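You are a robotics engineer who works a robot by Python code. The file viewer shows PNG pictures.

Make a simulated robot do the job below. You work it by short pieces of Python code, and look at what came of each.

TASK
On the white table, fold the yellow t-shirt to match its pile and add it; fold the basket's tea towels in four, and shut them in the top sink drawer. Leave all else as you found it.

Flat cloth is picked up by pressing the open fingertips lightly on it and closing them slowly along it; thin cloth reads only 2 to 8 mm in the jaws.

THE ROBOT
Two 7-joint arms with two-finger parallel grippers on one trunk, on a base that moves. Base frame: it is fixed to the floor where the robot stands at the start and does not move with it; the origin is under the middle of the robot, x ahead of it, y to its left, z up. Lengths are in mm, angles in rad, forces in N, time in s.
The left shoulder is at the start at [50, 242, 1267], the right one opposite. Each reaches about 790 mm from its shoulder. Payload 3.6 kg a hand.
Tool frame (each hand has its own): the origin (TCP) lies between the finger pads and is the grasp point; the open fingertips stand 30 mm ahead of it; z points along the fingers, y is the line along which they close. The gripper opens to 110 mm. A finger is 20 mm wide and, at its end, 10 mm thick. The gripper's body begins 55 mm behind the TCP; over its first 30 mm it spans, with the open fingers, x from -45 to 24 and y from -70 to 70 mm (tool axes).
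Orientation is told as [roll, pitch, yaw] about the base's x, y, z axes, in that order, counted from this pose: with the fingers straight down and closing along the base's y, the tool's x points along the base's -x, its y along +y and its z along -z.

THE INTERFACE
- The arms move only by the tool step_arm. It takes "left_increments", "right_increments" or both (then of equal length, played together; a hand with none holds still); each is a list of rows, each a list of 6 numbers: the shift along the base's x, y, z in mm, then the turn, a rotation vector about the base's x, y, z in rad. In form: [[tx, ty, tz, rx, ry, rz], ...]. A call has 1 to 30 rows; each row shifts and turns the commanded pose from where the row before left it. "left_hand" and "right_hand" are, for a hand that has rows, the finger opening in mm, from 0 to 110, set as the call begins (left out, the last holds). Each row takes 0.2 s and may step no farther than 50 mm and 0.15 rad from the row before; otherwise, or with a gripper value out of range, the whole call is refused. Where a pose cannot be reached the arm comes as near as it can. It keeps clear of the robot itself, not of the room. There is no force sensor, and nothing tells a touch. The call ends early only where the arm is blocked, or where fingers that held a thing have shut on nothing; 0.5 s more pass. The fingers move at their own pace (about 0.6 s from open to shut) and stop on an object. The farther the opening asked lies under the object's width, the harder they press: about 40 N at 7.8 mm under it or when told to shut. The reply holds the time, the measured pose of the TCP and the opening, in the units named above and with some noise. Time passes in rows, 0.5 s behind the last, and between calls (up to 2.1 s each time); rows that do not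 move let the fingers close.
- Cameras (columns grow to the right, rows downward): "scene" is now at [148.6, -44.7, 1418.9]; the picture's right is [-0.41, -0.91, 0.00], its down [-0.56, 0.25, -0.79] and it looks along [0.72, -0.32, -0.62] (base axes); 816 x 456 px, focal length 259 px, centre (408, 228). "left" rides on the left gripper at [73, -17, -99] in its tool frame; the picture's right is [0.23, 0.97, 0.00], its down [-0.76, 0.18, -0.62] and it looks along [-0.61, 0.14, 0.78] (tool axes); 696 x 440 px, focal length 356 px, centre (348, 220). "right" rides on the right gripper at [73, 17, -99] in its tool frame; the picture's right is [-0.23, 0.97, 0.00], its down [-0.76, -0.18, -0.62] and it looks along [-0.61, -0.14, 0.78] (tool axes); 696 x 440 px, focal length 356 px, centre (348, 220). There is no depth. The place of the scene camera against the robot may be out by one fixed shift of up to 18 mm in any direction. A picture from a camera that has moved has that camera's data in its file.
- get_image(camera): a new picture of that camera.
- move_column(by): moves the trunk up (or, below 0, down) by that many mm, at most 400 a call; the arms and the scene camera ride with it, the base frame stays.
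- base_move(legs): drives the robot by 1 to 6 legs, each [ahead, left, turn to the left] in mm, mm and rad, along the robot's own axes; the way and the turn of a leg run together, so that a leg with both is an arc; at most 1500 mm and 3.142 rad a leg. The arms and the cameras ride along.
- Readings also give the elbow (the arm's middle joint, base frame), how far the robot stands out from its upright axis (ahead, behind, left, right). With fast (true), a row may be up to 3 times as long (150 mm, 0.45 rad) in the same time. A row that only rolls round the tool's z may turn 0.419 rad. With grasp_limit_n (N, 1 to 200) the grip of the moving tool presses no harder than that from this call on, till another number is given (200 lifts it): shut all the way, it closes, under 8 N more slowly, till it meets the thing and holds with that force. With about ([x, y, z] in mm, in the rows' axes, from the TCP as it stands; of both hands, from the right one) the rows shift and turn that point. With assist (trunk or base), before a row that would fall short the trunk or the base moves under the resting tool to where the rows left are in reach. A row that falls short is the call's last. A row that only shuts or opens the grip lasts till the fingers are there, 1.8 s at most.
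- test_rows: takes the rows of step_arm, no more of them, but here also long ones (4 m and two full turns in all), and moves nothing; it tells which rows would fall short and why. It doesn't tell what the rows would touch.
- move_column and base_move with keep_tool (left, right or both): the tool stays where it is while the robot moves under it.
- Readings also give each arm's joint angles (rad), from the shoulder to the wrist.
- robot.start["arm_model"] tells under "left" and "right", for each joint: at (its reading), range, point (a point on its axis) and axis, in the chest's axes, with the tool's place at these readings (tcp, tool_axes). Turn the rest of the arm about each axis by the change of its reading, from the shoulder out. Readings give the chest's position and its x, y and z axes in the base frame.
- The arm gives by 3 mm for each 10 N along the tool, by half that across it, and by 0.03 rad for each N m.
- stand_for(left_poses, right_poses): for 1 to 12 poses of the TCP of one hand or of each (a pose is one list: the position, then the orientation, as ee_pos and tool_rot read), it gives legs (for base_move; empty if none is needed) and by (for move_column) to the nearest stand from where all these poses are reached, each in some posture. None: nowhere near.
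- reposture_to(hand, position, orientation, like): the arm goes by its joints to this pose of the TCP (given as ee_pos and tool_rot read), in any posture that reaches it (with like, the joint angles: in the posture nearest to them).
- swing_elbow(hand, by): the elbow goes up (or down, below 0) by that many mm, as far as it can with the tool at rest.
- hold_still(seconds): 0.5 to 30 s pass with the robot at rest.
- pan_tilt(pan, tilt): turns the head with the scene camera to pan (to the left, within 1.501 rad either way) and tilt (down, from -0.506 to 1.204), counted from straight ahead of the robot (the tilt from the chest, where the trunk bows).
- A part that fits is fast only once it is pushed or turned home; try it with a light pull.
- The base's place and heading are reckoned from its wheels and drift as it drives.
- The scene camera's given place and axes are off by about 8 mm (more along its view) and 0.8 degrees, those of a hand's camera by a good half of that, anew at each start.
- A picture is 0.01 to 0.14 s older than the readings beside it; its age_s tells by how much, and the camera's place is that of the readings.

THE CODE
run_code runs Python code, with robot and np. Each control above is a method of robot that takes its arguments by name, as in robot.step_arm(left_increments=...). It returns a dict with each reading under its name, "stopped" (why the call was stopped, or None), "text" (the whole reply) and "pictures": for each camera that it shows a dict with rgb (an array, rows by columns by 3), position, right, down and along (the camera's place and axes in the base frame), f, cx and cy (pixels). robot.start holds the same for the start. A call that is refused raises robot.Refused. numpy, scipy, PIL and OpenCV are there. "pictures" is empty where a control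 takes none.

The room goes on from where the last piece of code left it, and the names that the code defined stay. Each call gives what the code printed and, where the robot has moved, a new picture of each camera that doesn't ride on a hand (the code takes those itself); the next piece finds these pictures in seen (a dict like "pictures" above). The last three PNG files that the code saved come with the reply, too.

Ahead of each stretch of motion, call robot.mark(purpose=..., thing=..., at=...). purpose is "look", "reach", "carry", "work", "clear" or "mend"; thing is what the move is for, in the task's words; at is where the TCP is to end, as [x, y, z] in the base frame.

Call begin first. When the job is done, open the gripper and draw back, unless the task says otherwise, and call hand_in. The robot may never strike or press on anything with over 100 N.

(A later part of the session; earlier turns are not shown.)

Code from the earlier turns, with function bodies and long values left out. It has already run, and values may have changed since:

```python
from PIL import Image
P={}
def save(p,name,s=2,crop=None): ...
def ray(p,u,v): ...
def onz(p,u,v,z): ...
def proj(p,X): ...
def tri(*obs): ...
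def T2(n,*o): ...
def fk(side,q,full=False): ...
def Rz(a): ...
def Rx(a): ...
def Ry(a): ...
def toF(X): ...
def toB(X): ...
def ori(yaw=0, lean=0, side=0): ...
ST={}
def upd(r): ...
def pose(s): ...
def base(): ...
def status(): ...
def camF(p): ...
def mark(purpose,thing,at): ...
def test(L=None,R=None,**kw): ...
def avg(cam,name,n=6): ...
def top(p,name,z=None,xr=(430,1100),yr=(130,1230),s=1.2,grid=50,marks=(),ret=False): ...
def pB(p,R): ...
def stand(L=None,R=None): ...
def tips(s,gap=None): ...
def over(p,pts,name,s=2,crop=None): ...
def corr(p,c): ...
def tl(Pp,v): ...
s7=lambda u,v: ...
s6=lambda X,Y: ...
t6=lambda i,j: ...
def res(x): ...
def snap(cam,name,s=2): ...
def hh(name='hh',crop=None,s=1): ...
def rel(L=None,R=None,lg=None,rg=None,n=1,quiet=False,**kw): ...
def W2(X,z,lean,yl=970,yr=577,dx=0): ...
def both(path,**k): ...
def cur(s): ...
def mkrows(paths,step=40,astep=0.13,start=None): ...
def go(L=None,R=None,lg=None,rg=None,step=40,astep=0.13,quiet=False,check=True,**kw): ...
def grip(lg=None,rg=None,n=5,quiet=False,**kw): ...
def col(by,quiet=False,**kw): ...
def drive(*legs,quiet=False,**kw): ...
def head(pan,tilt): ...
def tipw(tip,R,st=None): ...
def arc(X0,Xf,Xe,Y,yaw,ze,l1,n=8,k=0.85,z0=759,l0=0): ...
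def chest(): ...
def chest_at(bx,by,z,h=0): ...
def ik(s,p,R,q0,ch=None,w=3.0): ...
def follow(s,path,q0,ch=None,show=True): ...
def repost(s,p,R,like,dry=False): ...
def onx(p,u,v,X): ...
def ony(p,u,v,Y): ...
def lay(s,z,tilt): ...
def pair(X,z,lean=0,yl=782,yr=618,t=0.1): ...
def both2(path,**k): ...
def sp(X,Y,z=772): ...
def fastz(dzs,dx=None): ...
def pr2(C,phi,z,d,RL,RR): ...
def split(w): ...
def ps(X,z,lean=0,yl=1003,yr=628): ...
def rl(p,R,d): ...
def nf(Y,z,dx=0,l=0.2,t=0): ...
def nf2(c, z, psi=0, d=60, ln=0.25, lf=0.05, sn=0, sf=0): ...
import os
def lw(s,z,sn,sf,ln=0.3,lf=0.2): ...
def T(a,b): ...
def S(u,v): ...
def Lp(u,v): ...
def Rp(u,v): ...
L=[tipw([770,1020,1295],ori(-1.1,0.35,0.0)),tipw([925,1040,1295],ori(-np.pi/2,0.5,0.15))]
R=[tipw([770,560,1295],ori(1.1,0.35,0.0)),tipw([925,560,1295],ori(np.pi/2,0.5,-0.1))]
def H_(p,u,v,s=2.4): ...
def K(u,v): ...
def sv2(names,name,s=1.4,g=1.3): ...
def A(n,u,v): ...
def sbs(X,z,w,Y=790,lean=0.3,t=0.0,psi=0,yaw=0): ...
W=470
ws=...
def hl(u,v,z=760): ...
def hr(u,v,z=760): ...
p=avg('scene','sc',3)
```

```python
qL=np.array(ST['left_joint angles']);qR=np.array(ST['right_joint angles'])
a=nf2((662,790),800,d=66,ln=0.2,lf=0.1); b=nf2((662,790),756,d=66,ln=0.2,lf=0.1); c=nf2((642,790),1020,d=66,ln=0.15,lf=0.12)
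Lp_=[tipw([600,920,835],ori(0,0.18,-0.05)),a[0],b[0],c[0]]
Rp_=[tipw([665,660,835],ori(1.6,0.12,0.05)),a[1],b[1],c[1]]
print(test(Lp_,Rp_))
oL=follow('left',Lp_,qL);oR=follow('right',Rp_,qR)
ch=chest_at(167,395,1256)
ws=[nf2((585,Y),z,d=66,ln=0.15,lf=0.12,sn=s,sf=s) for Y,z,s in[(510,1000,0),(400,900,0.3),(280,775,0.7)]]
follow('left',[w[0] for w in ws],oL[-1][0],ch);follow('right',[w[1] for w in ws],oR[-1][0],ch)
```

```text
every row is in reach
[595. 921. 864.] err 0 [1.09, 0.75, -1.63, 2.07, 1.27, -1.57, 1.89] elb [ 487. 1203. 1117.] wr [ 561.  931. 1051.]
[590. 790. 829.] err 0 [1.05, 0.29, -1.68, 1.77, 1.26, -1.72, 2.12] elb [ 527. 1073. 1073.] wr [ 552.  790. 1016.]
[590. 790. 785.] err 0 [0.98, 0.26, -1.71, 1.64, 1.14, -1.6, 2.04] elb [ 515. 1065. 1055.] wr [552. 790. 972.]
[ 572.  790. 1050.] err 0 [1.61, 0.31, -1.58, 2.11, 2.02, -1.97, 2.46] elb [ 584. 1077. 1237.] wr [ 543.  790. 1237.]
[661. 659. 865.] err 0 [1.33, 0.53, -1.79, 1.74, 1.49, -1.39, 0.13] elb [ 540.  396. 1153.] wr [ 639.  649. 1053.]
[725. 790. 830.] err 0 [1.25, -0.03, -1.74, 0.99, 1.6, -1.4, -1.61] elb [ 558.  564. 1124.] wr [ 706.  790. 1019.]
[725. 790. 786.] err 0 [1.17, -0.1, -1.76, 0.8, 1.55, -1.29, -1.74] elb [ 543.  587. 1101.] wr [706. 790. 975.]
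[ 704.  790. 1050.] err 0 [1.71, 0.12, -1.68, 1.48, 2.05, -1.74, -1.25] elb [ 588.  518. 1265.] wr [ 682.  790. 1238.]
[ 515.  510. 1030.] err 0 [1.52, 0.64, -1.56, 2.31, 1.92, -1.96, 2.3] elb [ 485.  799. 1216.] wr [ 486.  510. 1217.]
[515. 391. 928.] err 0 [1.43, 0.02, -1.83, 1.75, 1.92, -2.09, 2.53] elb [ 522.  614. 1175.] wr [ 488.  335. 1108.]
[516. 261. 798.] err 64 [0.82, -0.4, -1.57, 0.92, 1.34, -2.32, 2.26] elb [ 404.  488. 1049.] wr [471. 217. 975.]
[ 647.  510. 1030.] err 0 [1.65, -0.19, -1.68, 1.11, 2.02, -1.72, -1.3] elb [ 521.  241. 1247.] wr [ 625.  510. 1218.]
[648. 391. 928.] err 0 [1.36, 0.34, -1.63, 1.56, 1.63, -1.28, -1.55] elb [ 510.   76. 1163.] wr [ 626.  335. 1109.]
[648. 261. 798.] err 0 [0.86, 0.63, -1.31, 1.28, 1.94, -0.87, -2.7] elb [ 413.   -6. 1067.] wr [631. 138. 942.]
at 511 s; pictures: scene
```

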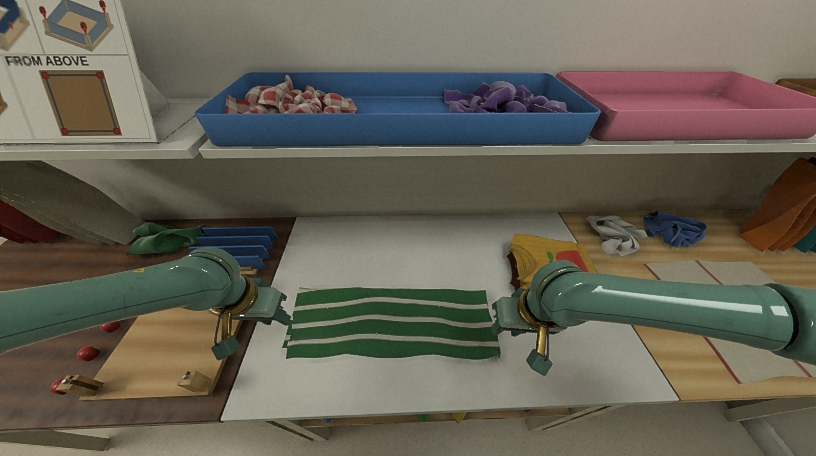

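```python
mark('reach','striped tea towel (middle line, for the second fold)',[660,790,786])
a=nf2((662,790),785,d=66,ln=0.2,lf=0.1)
bl=nf2((662,789),757,d=66,ln=0.2,lf=0.1)[0]; br=nf2((662,791),756,d=66,ln=0.2,lf=0.1)[1]
go([tipw([600,920,830],ori(0,0.18,-0.05)),a[0],bl+(10,)],[tipw([665,660,830],ori(1.6,0.12,0.05)),a[1],br+(10,)],lg=46,rg=46,astep=0.145)
grip(0,0,n=4,grasp_limit_n=35)
hh(s=1.3)
```

```text
left [591.2 788.9 789.9] rpy [0.0, -0.2, -0.0] gap 45.7 elb [ 518.8 1064.5 1059. ] q [1.0, 0.26, -1.72, 1.65, 1.15, -1.6, 2.05]
right [725.3 790.3 790.4] rpy [0.0, 0.1, -3.14] gap 45.9 elb [ 544.7  586.5 1103.1] q [1.18, -0.1, -1.75, 0.81, 1.55, -1.3, -1.73]
base [223.704, 771.489, -0.007] chest [ 255.4  770.8 1254.1] bow 0.093 t 517.2 stopped None
left [591.1 788.1 790. ] rpy [0.0, -0.2, -0.0] gap 1.5 elb [ 519.  1063.5 1057.9] q [1.0, 0.26, -1.72, 1.65, 1.15, -1.6, 2.05]
right [725.4 790.7 790.6] rpy [0.0, 0.1, -3.14] gap 2.2 elb [ 544.7  585.3 1103. ] q [1.18, -0.09, -1.75, 0.82, 1.55, -1.3, -1.73]
base [223.704, 771.489, -0.007] chest [ 255.6  770.8 1253.9] bow 0.093 t 519.3 stopped None
at 519 s; pictures: scene, hh.png
```

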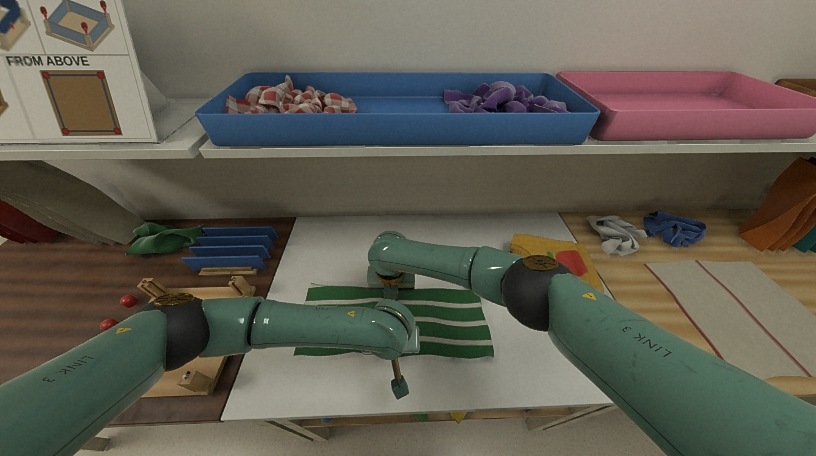

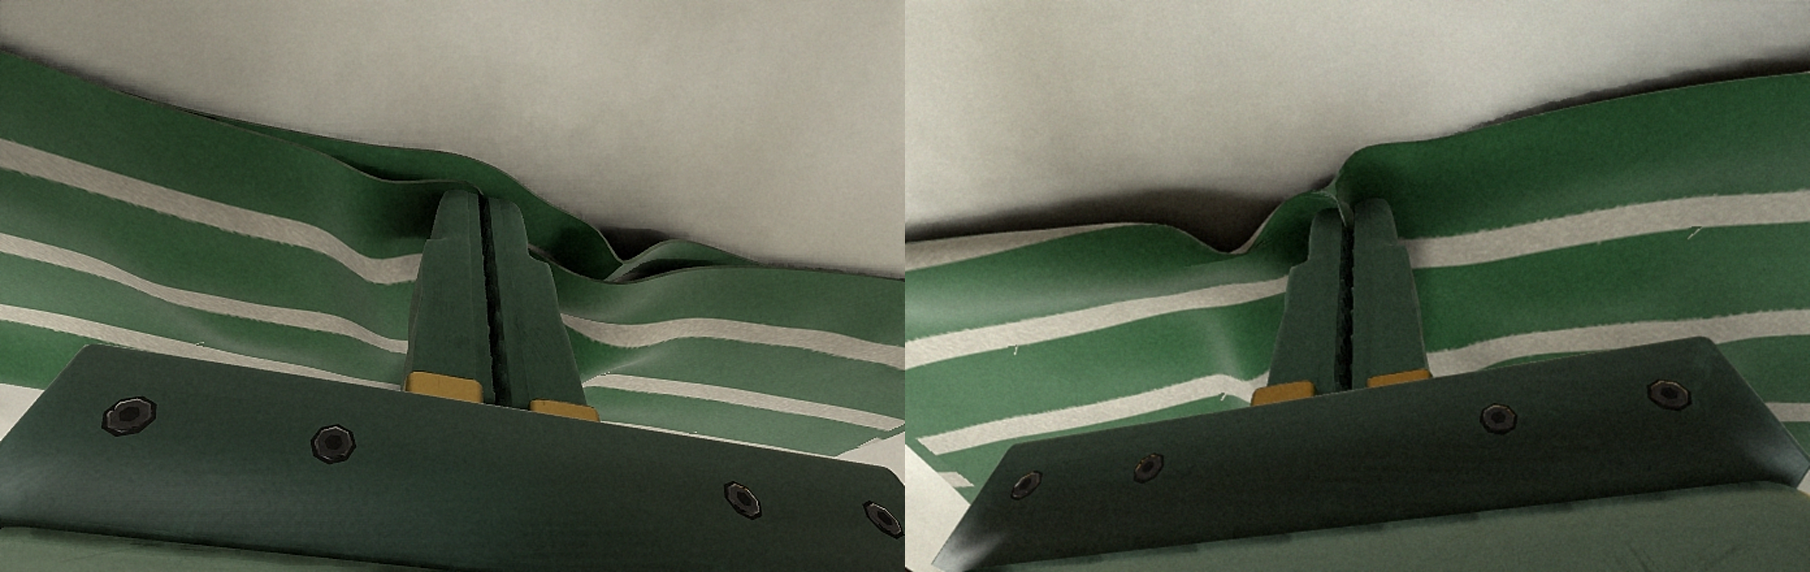

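```python
mark('mend','striped tea towel (lower layer missed)',[660,790,786])
grip(70,70,n=4,grasp_limit_n=35)
p=avg('scene','sc',3)
top(p,'top',762,(440,900),(430,1150),1.8)
hh(s=1.3)
```

```text
left [590.9 788.1 789.6] rpy [0.0, -0.2, -0.0] gap 69.9 elb [ 519.  1063.5 1057.9] q [1.0, 0.26, -1.72, 1.65, 1.16, -1.6, 2.04]
right [725.4 790.2 790.4] rpy [0.0, 0.1, -3.14] gap 69.5 elb [ 544.8  586.4 1102.9] q [1.18, -0.1, -1.75, 0.81, 1.55, -1.31, -1.73]
base [223.704, 771.489, -0.007] chest [ 255.6  770.6 1253.9] bow 0.093 t 520.7 stopped None
at 521 s; pictures: scene, top.png, hh.png
```

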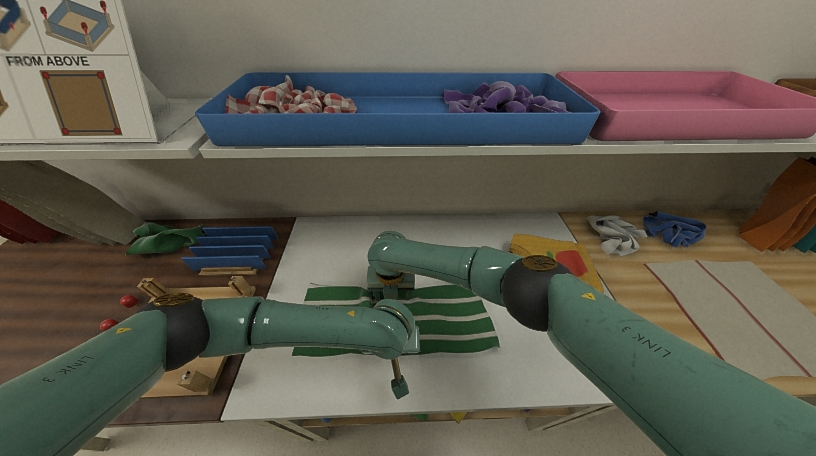

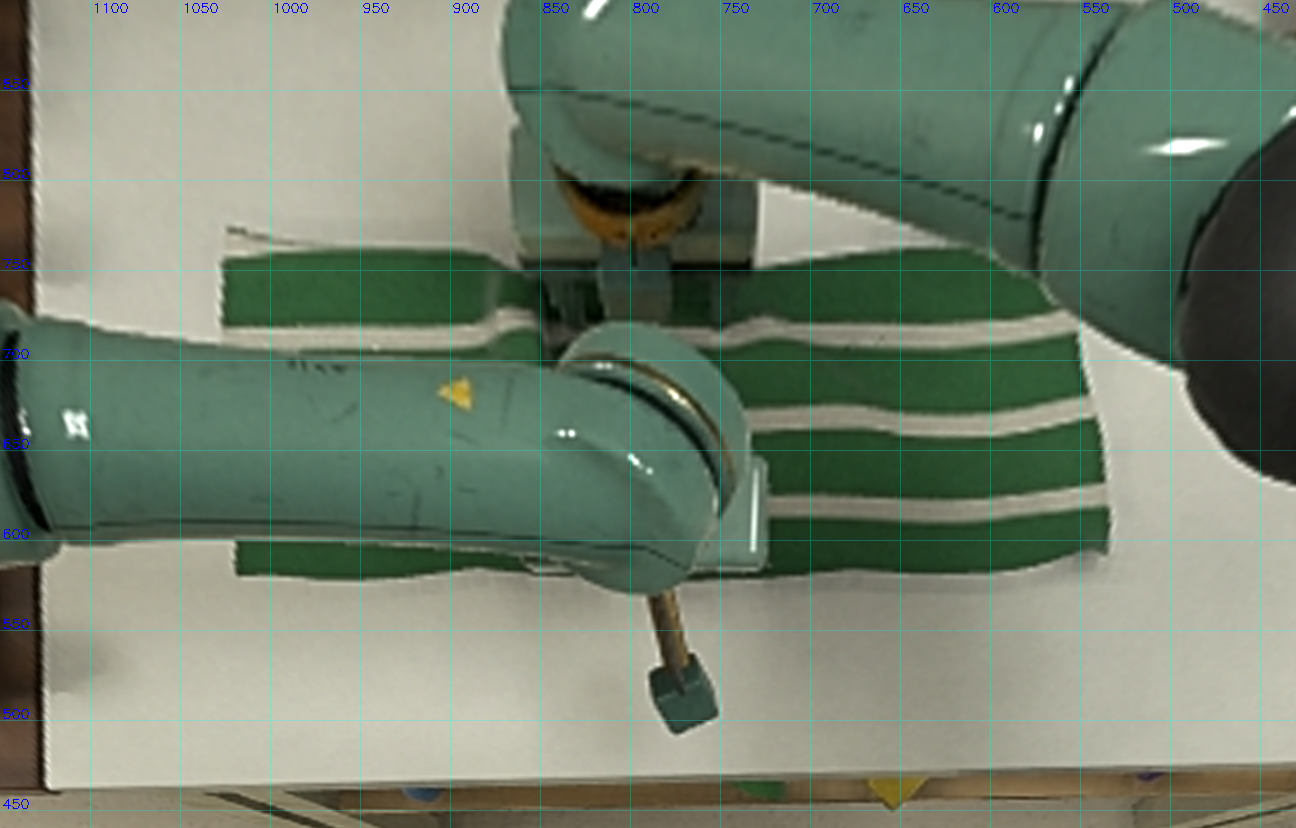

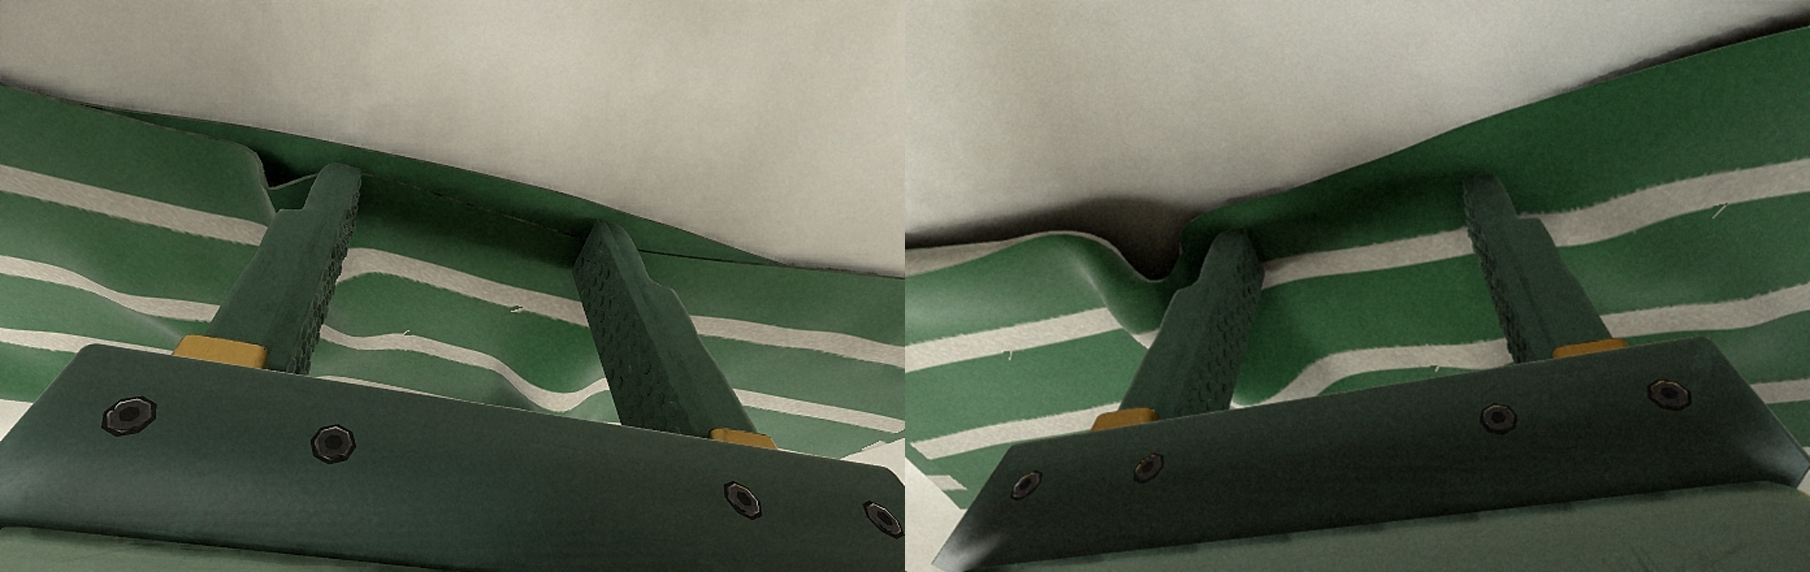

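```python
a=nf2((662,790),800,d=66,ln=0.2,lf=0.1); b=nf2((664,680),830,d=66,ln=0.2,lf=0.1)
mark('reach','striped tea towel (its end corners, for the second fold)',[660,560,800])
go([a[0],b[0]],[a[1],b[1]],step=30)
p=avg('scene','sc',3)
top(p,'top',762,(440,900),(430,1150),1.8)
hh(s=1.3)
```

```text
left [593.4 680.2 860. ] rpy [-0.0, -0.2, -0.0] gap 70.2 elb [ 538.3  966.9 1085. ] q [1.1, -0.05, -1.65, 1.5, 1.38, -1.81, 2.18]
right [727.1 679.3 860.2] rpy [0.0, 0.1, -3.14] gap 70.4 elb [ 560.5  451.3 1150.2] q [1.34, 0.34, -1.74, 1.38, 1.61, -1.42, -1.6]
base [223.693, 771.589, -0.007] chest [ 257.2  771.4 1254.3] bow 0.094 t 522.5 stopped None
at 523 s; pictures: scene, top.png, hh.png
```

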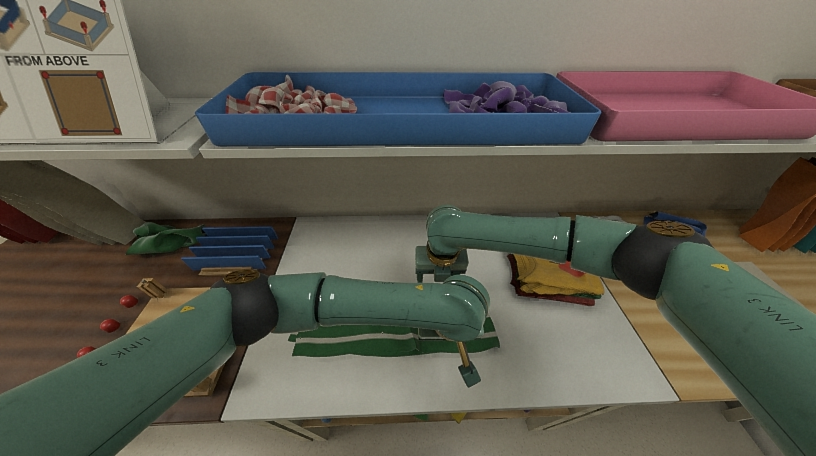

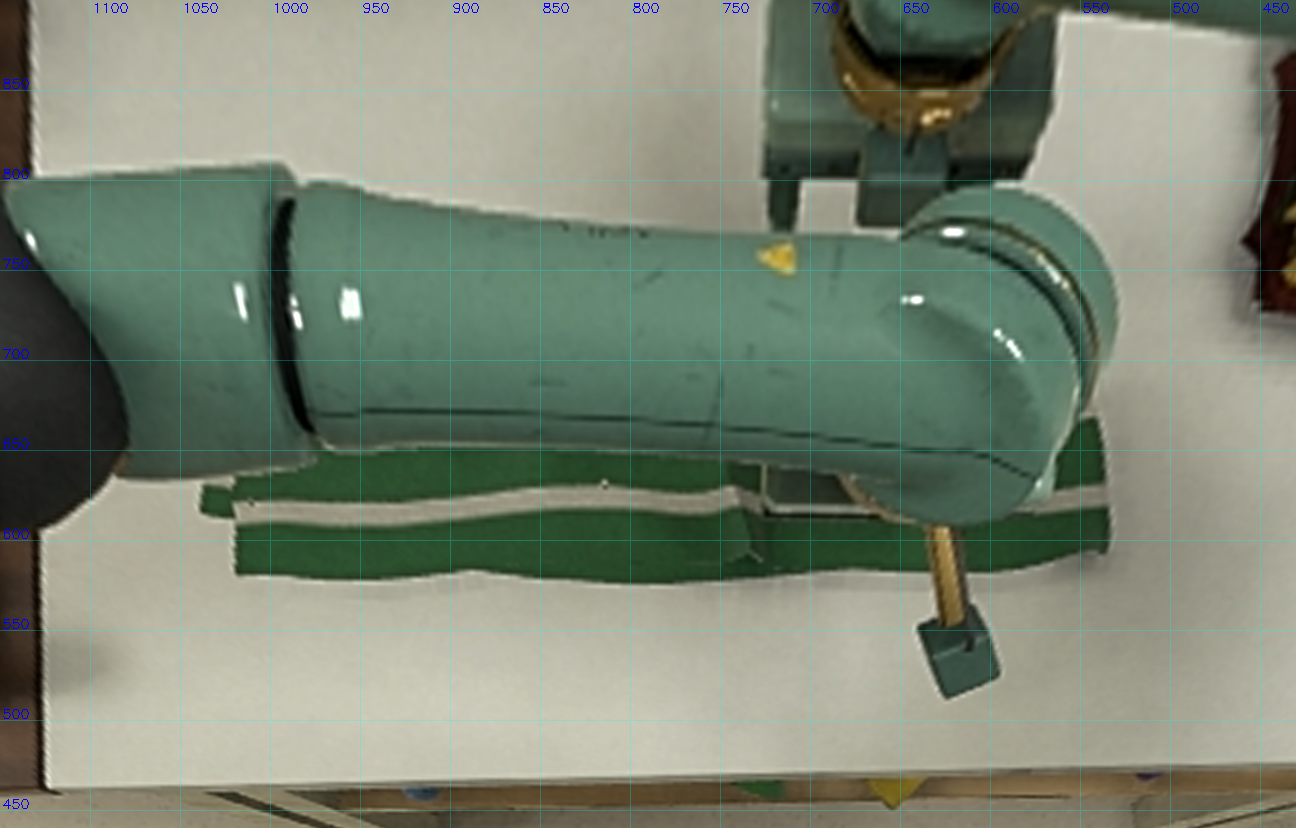

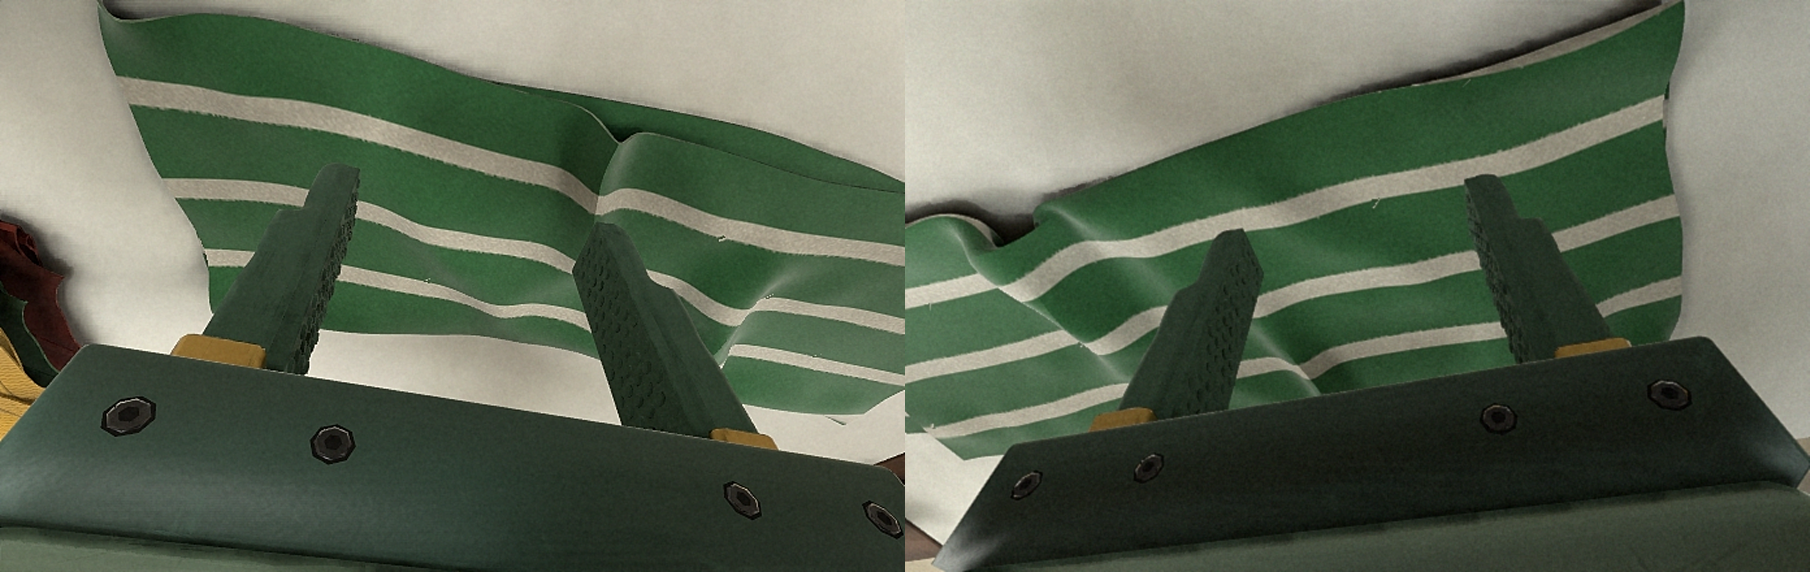

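```python
print('near corner',hl(100,8,766),hl(118,78),hl(165,180),hl(210,310),'far',hr(1683,3,765),hr(1665,100),hr(1680,200))
drive([0,-130,0],quiet=True)
print(pose('left')[0])
hh(s=1.3)
top(P['hl'],'top_l',761,(540,800),(480,680),3,grid=20)
top(P['hr'],'top_r',761,(540,800),(480,680),3,grid=20)
def join(names,out):
    Image.fromarray(np.hstack([np.array(Image.open(n+'.png')) for n in names])).save(out+'.png')
    for n in names: os.remove(n+'.png')
join(['top_l','top_r'],'both')
```

```text
near corner [594.6 544.9 766. ] [624.1 538.9 760. ] [673.6 545.2 760. ] [779.6 548.4 760. ] far [762.4 549.8 765. ] [726.9 549.5 760. ] [679.  537.6 760. ]
[592.2 544.9 859.5]
at 524 s; pictures: scene, hh.png, both.png
```

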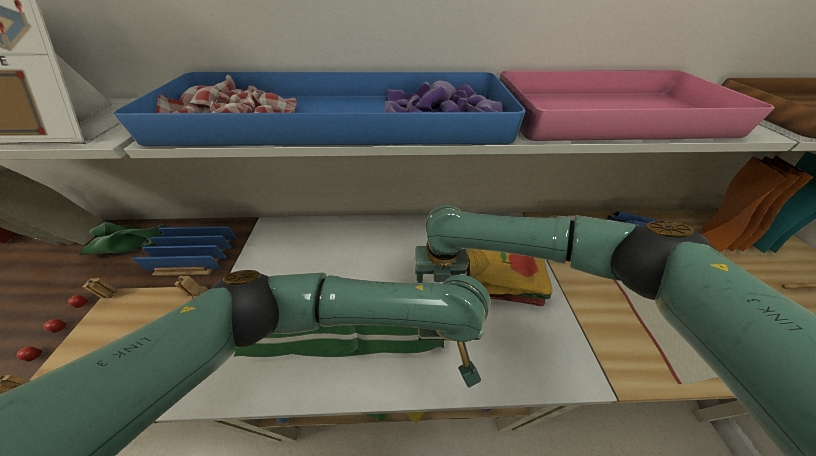

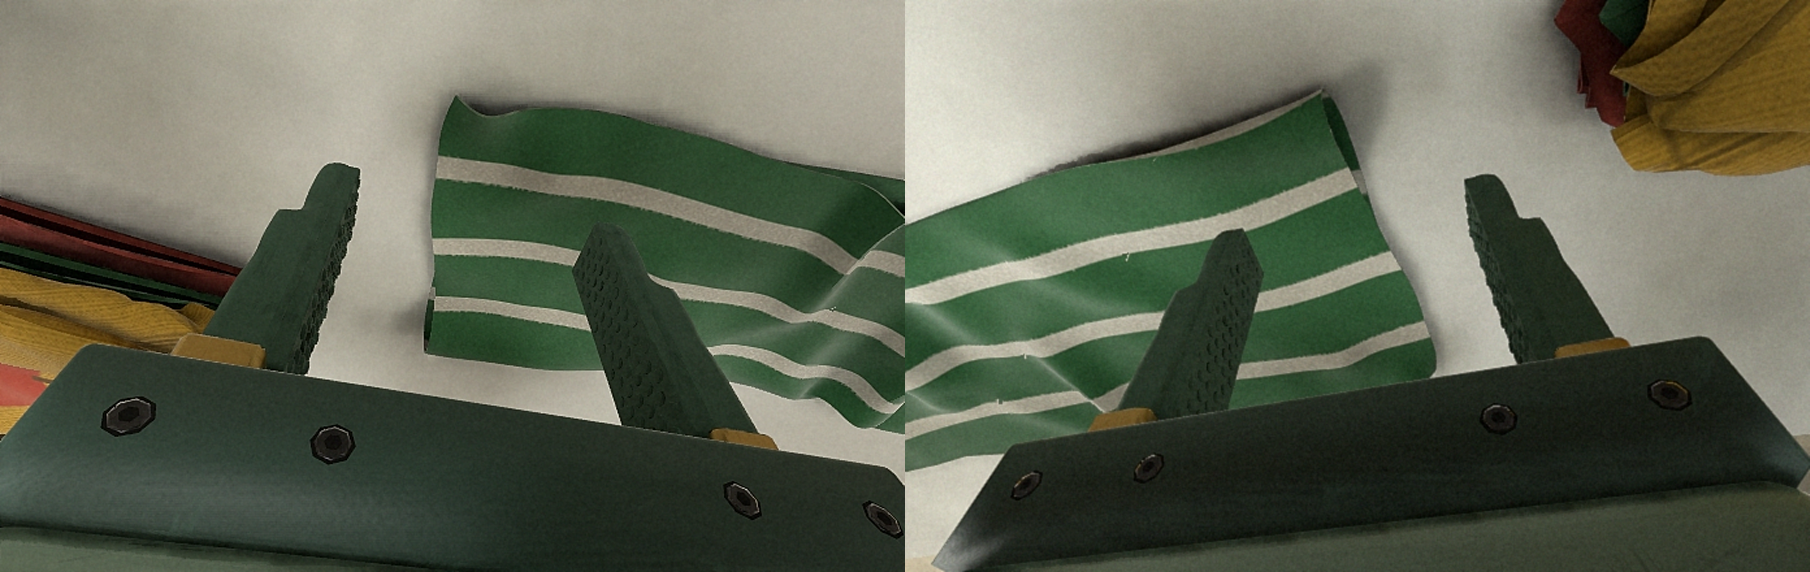

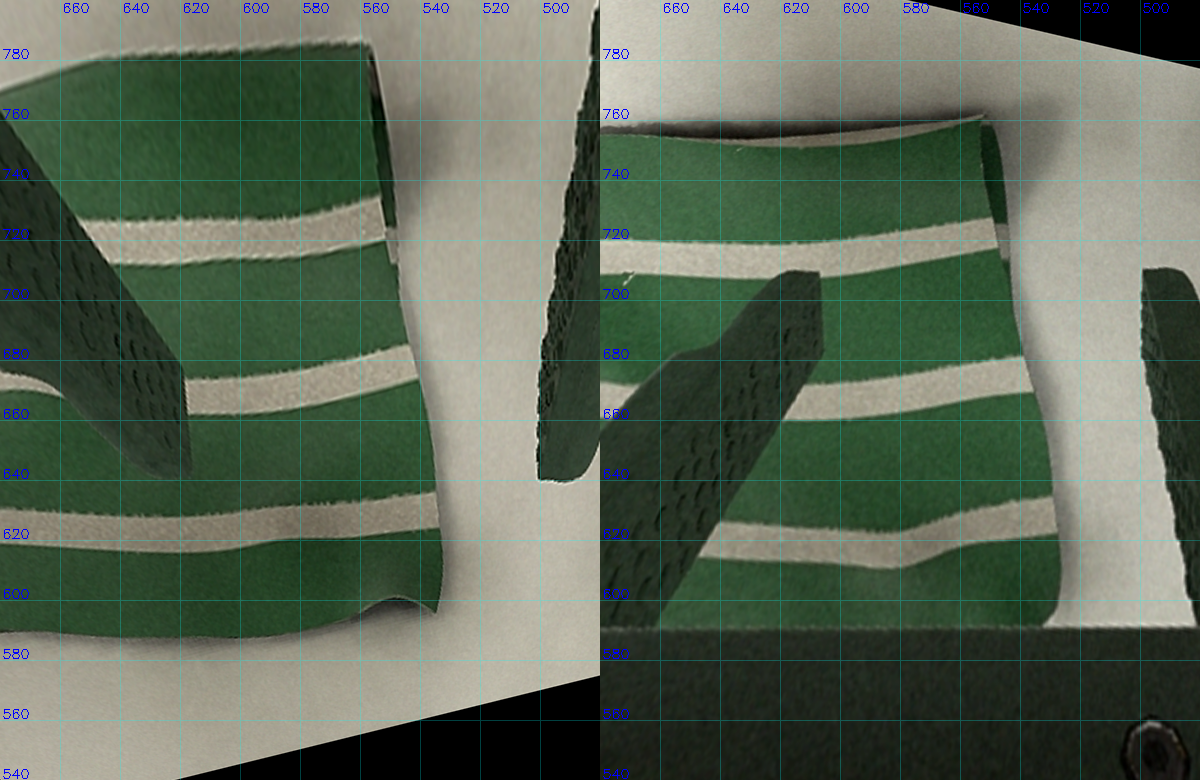

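```python
a=nf2((681,562.5),775,psi=0.1,d=60.5,ln=0.25,lf=0.05,sn=0.03,sf=0.03)
bl=nf2((681,562.5),756.5,psi=0.1,d=60.5,ln=0.25,lf=0.05,sn=0.03,sf=0.03)[0]; br=nf2((681,562.5),755,psi=0.1,d=60.5,ln=0.25,lf=0.05,sn=0.03,sf=0.03)[1]
go([a[0],bl+(8,)],[a[1],br+(8,)],lg=54,rg=54,step=30,grasp_limit_n=200)
hh('h0',s=1.3)
grip(0,0,n=4,grasp_limit_n=35)
hh(s=1.3)
```

```text
left [613.2 554.8 789.2] rpy [0.04, -0.25, 0.1] gap 54.2 elb [ 513.8  814.4 1059. ] q [0.99, -0.11, -1.7, 1.22, 1.18, -1.64, 2.11]
right [739.9 568.7 789. ] rpy [-0.03, 0.05, -3.04] gap 54.2 elb [ 548.4  375.6 1103.8] q [1.18, 0.15, -1.69, 0.96, 1.6, -1.29, -1.97]
base [225.335, 641.199, -0.002] chest [ 254.3  637.1 1254.6] bow 0.093 t 526.0 stopped None
left [613.6 555.8 789.6] rpy [0.04, -0.25, 0.09] gap 11.7 elb [ 513.7  815.4 1058.9] q [0.99, -0.1, -1.7, 1.23, 1.17, -1.64, 2.11]
right [739.5 570.6 789.2] rpy [-0.04, 0.05, -3.04] gap 12.8 elb [ 548.5  375.8 1102.9] q [1.18, 0.15, -1.68, 0.96, 1.6, -1.29, -1.98]
base [225.335, 641.199, -0.002] chest [ 254.1  637.5 1254.5] bow 0.093 t 527.9 stopped None
at 528 s; pictures: scene, h0.png, hh.png
```

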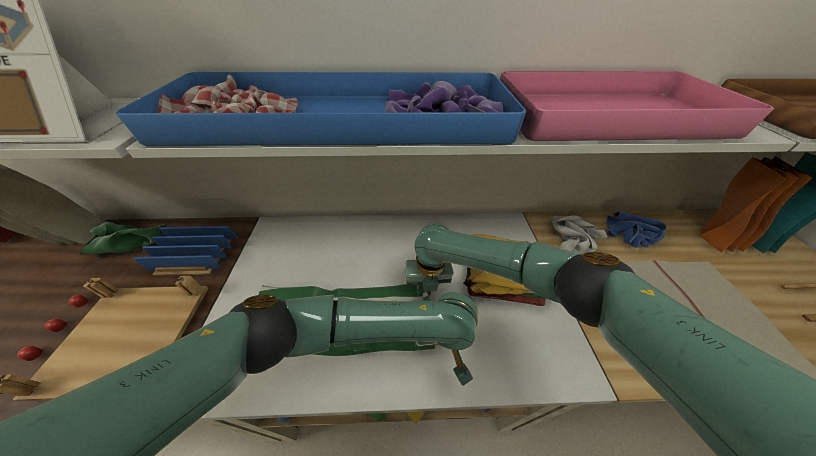

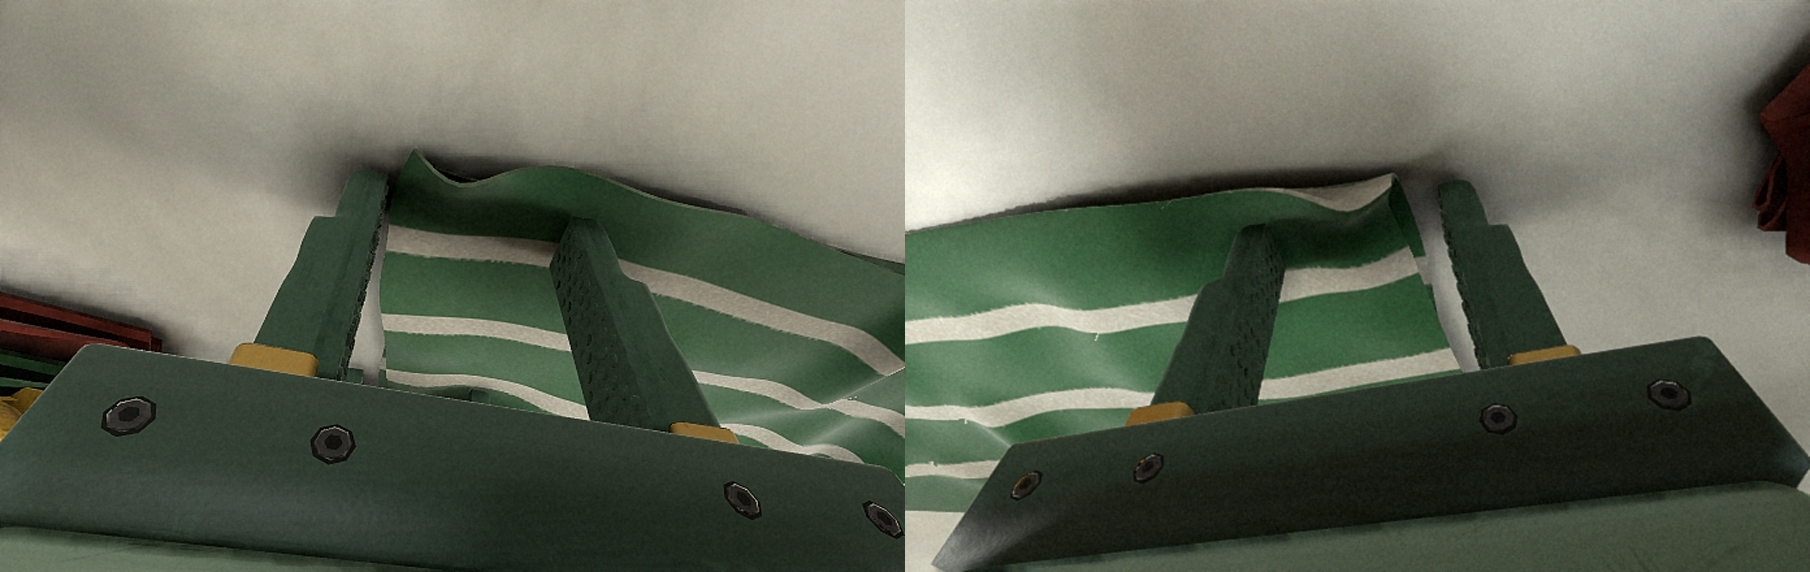

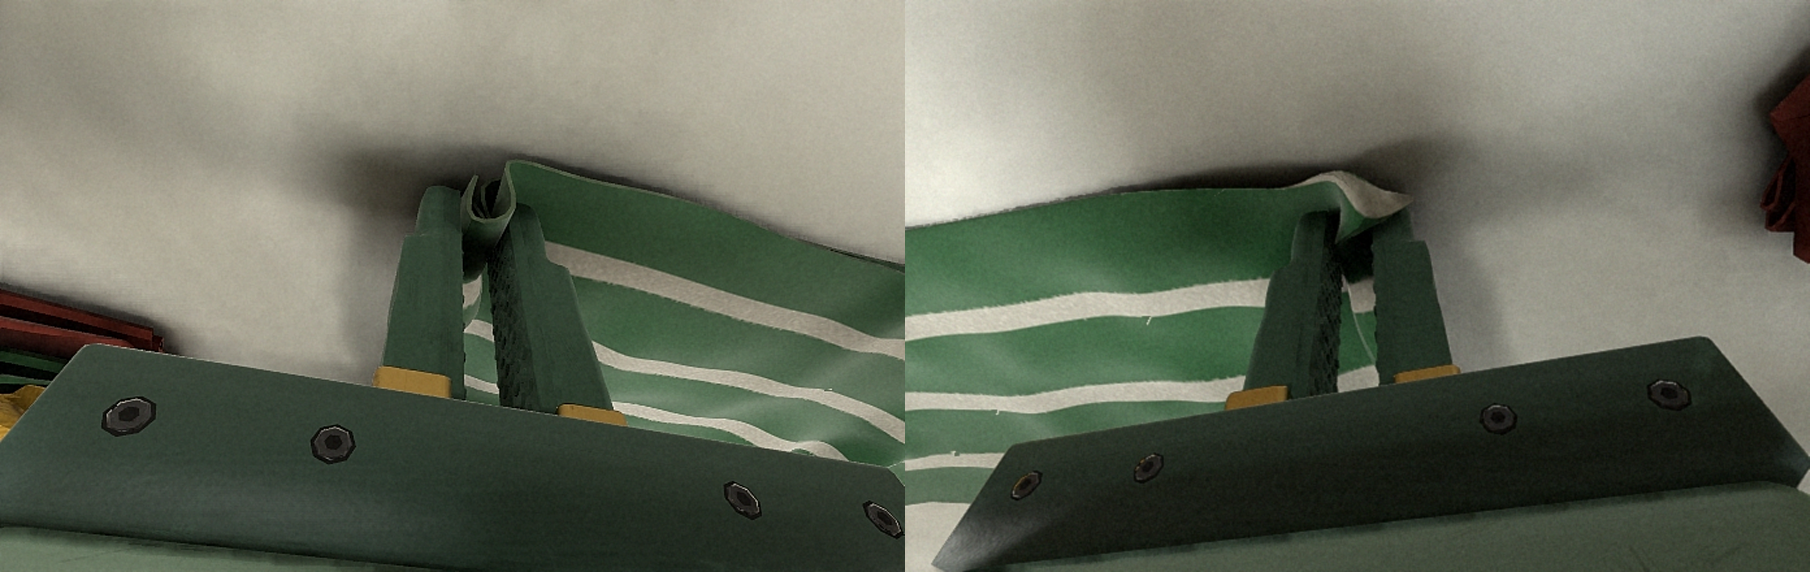

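```python
mark('work','striped tea towel (second fold)',[630,565,1280])
def n3(X,Y,z,psi=0.1,ln=0.25,lf=0.05,sn=0,sf=0,d=60.5): return nf2((X,Y),z,psi=psi,d=d,ln=ln,lf=lf,sn=sn,sf=sf)
go(**split([n3(681,563,760,sn=0.03,sf=0.03)]),lg=0,rg=0,step=2,quiet=True)
print(ST['left_finger_gap'],ST['right_finger_gap'])
go(**split([n3(680,566,785,psi=0.09),n3(675,572,840,psi=0.07,lf=0.08)]),step=20)
hh(s=1.3)
```

```text
11.7 12.4
left [606.9 567.7 869.2] rpy [0.0, -0.25, 0.07] gap 11.6 elb [ 541.9  850.6 1088.9] q [1.12, 0.01, -1.64, 1.56, 1.36, -1.85, 2.27]
right [732.9 577.1 869.5] rpy [0.01, 0.08, -3.07] gap 12.2 elb [ 565.6  347.4 1150. ] q [1.34, 0.24, -1.72, 1.28, 1.67, -1.47, -1.67]
base [225.335, 641.199, -0.002] chest [ 255.5  636.8 1254.3] bow 0.094 t 530.3 stopped None
at 530 s; pictures: scene, hh.png
```

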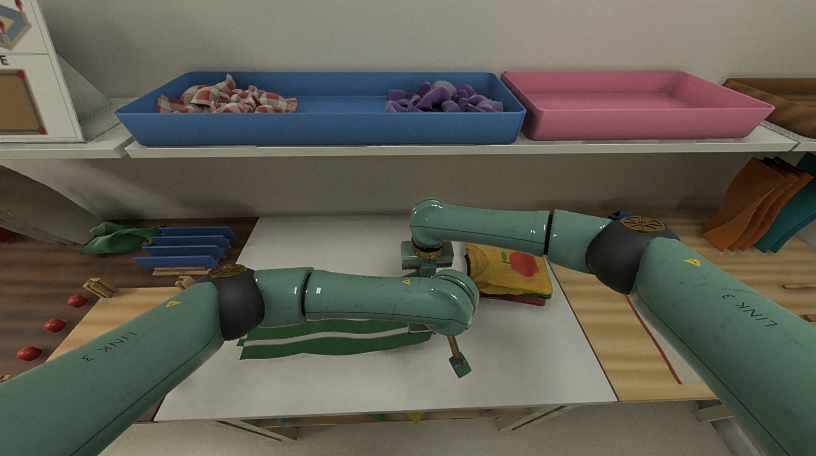

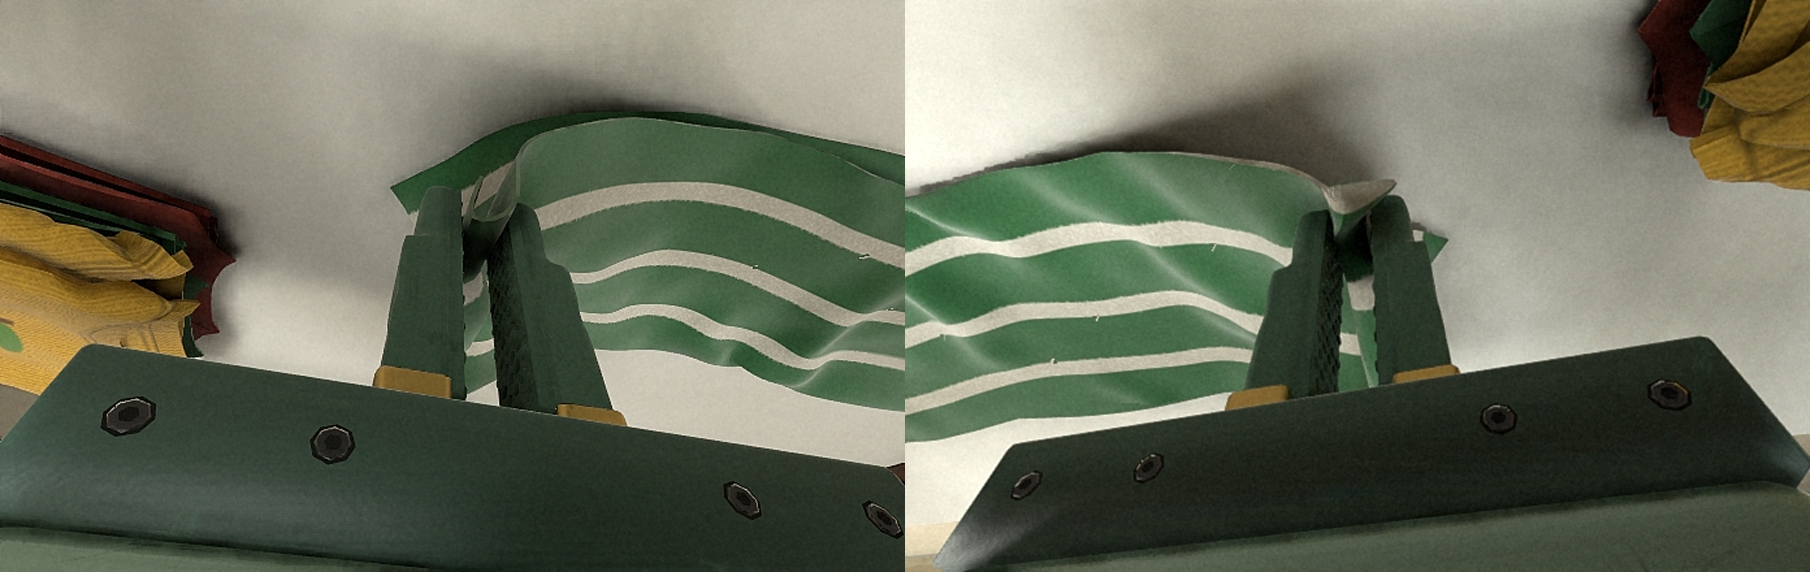

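```python
print('lower corner',hl(390,187))
print([ (k,ST[k]) for k in ST if 'stand' in k])
mark('mend','striped tea towel (lower layer dropped out)',[660,555,800])
go(**split([n3(668,556,800,psi=0.07,sn=0.3,sf=0.3),n3(664,545,774,psi=0.07,sn=0.35,sf=0.35)]),step=20,quiet=True)
grip(40,40,n=2,quiet=True,grasp_limit_n=200)
L=[tipw([603,540,815],ori(0,0.25,0.2)),tipw([600,700,850],ori(0,0.2,0.0)),tipw([595,860,835],ori(0,0.15,0.0))]
R=[tipw([724,545,820],ori(np.pi,0.05,0.2)),tipw([700,480,880],ori(1.6,0.1,0.1)),tipw([600,420,860],ori(0,0.15,0.0))]
print(test(L,R))
```

```text
lower corner [681.  543.2 760. ]
[('stands out', [610.0, 290.0, 300.0, 360.0])]
Traceback (most recent call last):
  File "code139", line 4, in <module>
    go(**split([n3(668,556,800,psi=0.07,sn=0.3,sf=0.3),n3(664,545,774,psi=0.07,sn=0.35,sf=0.35)]),step=20,quiet=True)
    ~~^^^^^^^^^^^^^^^^^^^^^^^^^^^^^^^^^^^^^^^^^^^^^^^^^^^^^^^^^^^^^^^^^^^^^^^^^^^^^^^^^^^^^^^^^^^^^^^^^^^^^^^^^^^^^^^
  File "code22", line 24, in go
    if 'every row is in reach' not in t: raise RuntimeError(t)
                                         ^^^^^^^^^^^^^^^^^^^^^
RuntimeError: left hand would fall short: row 2 (row 2: the arm would meet the robot's body; short by 4.0 mm and 0.0 rad; the last pose is in reach with the trunk moved by -50.0 mm; with assist the robot looks for a place from which the rows are in reach)
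at 530 s; pictures: scene
```

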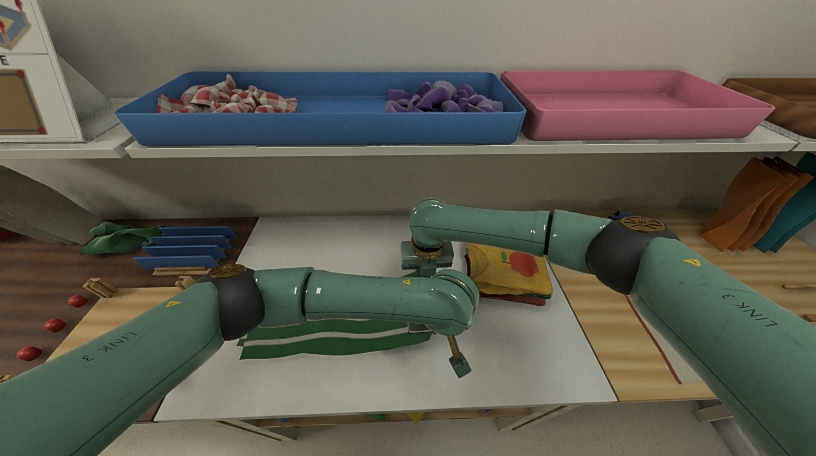

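```python
print(tri((P['hl'],390/1.3,187/1.3),(P['hr'],(1447-905)/1.3,238/1.3)))
go(**split([n3(670,560,800,psi=0.07,sn=0.1,sf=0.2,ln=0.2,lf=0.0),n3(668,552,773,psi=0.07,sn=0.1,sf=0.25,ln=0.2,lf=0.0)]),step=20,quiet=True)
grip(44,44,n=2,quiet=True,grasp_limit_n=200)
L=[tipw([607,548,815],ori(0,0.2,0.1)),tipw([605,700,850],ori(0,0.2,0.0)),tipw([598,870,835],ori(0,0.15,0.0))]
R=[tipw([728,550,820],ori(np.pi,0.0,0.2)),tipw([690,490,885],ori(1.6,0.1,0.1)),tipw([598,420,835],ori(0,0.15,0.0))]
go(L,R,astep=0.145,quiet=True)
drive([0,135,0])
p=avg('scene','sc',3)
top(p,'top',762,(440,900),(430,1150),1.8)
hh(s=1.3)
```

```text
(array([682.6, 541.1, 758.6]), [array([-3.3, -0.5]), array([-3.2,  0.6])])
left [ 594.8 1003.6  864.9] rpy [-0.0, -0.15, -0.0] gap 43.5 elb [ 443.9 1252.6 1139.1] q [1.06, 0.97, -1.57, 2.09, 1.31, -1.51, 1.67]
right [593.8 554.  863.6] rpy [0.0, -0.15, -0.0] gap 44.4 elb [ 471.2  302.8 1161.2] q [1.26, 0.89, -1.82, 2.09, 1.3, -1.42, 1.77]
base [223.404, 770.551, 0.0] chest [ 257.   770.3 1254.5] bow 0.094 t 540.0 stopped None
at 540 s; pictures: scene, top.png, hh.png
```

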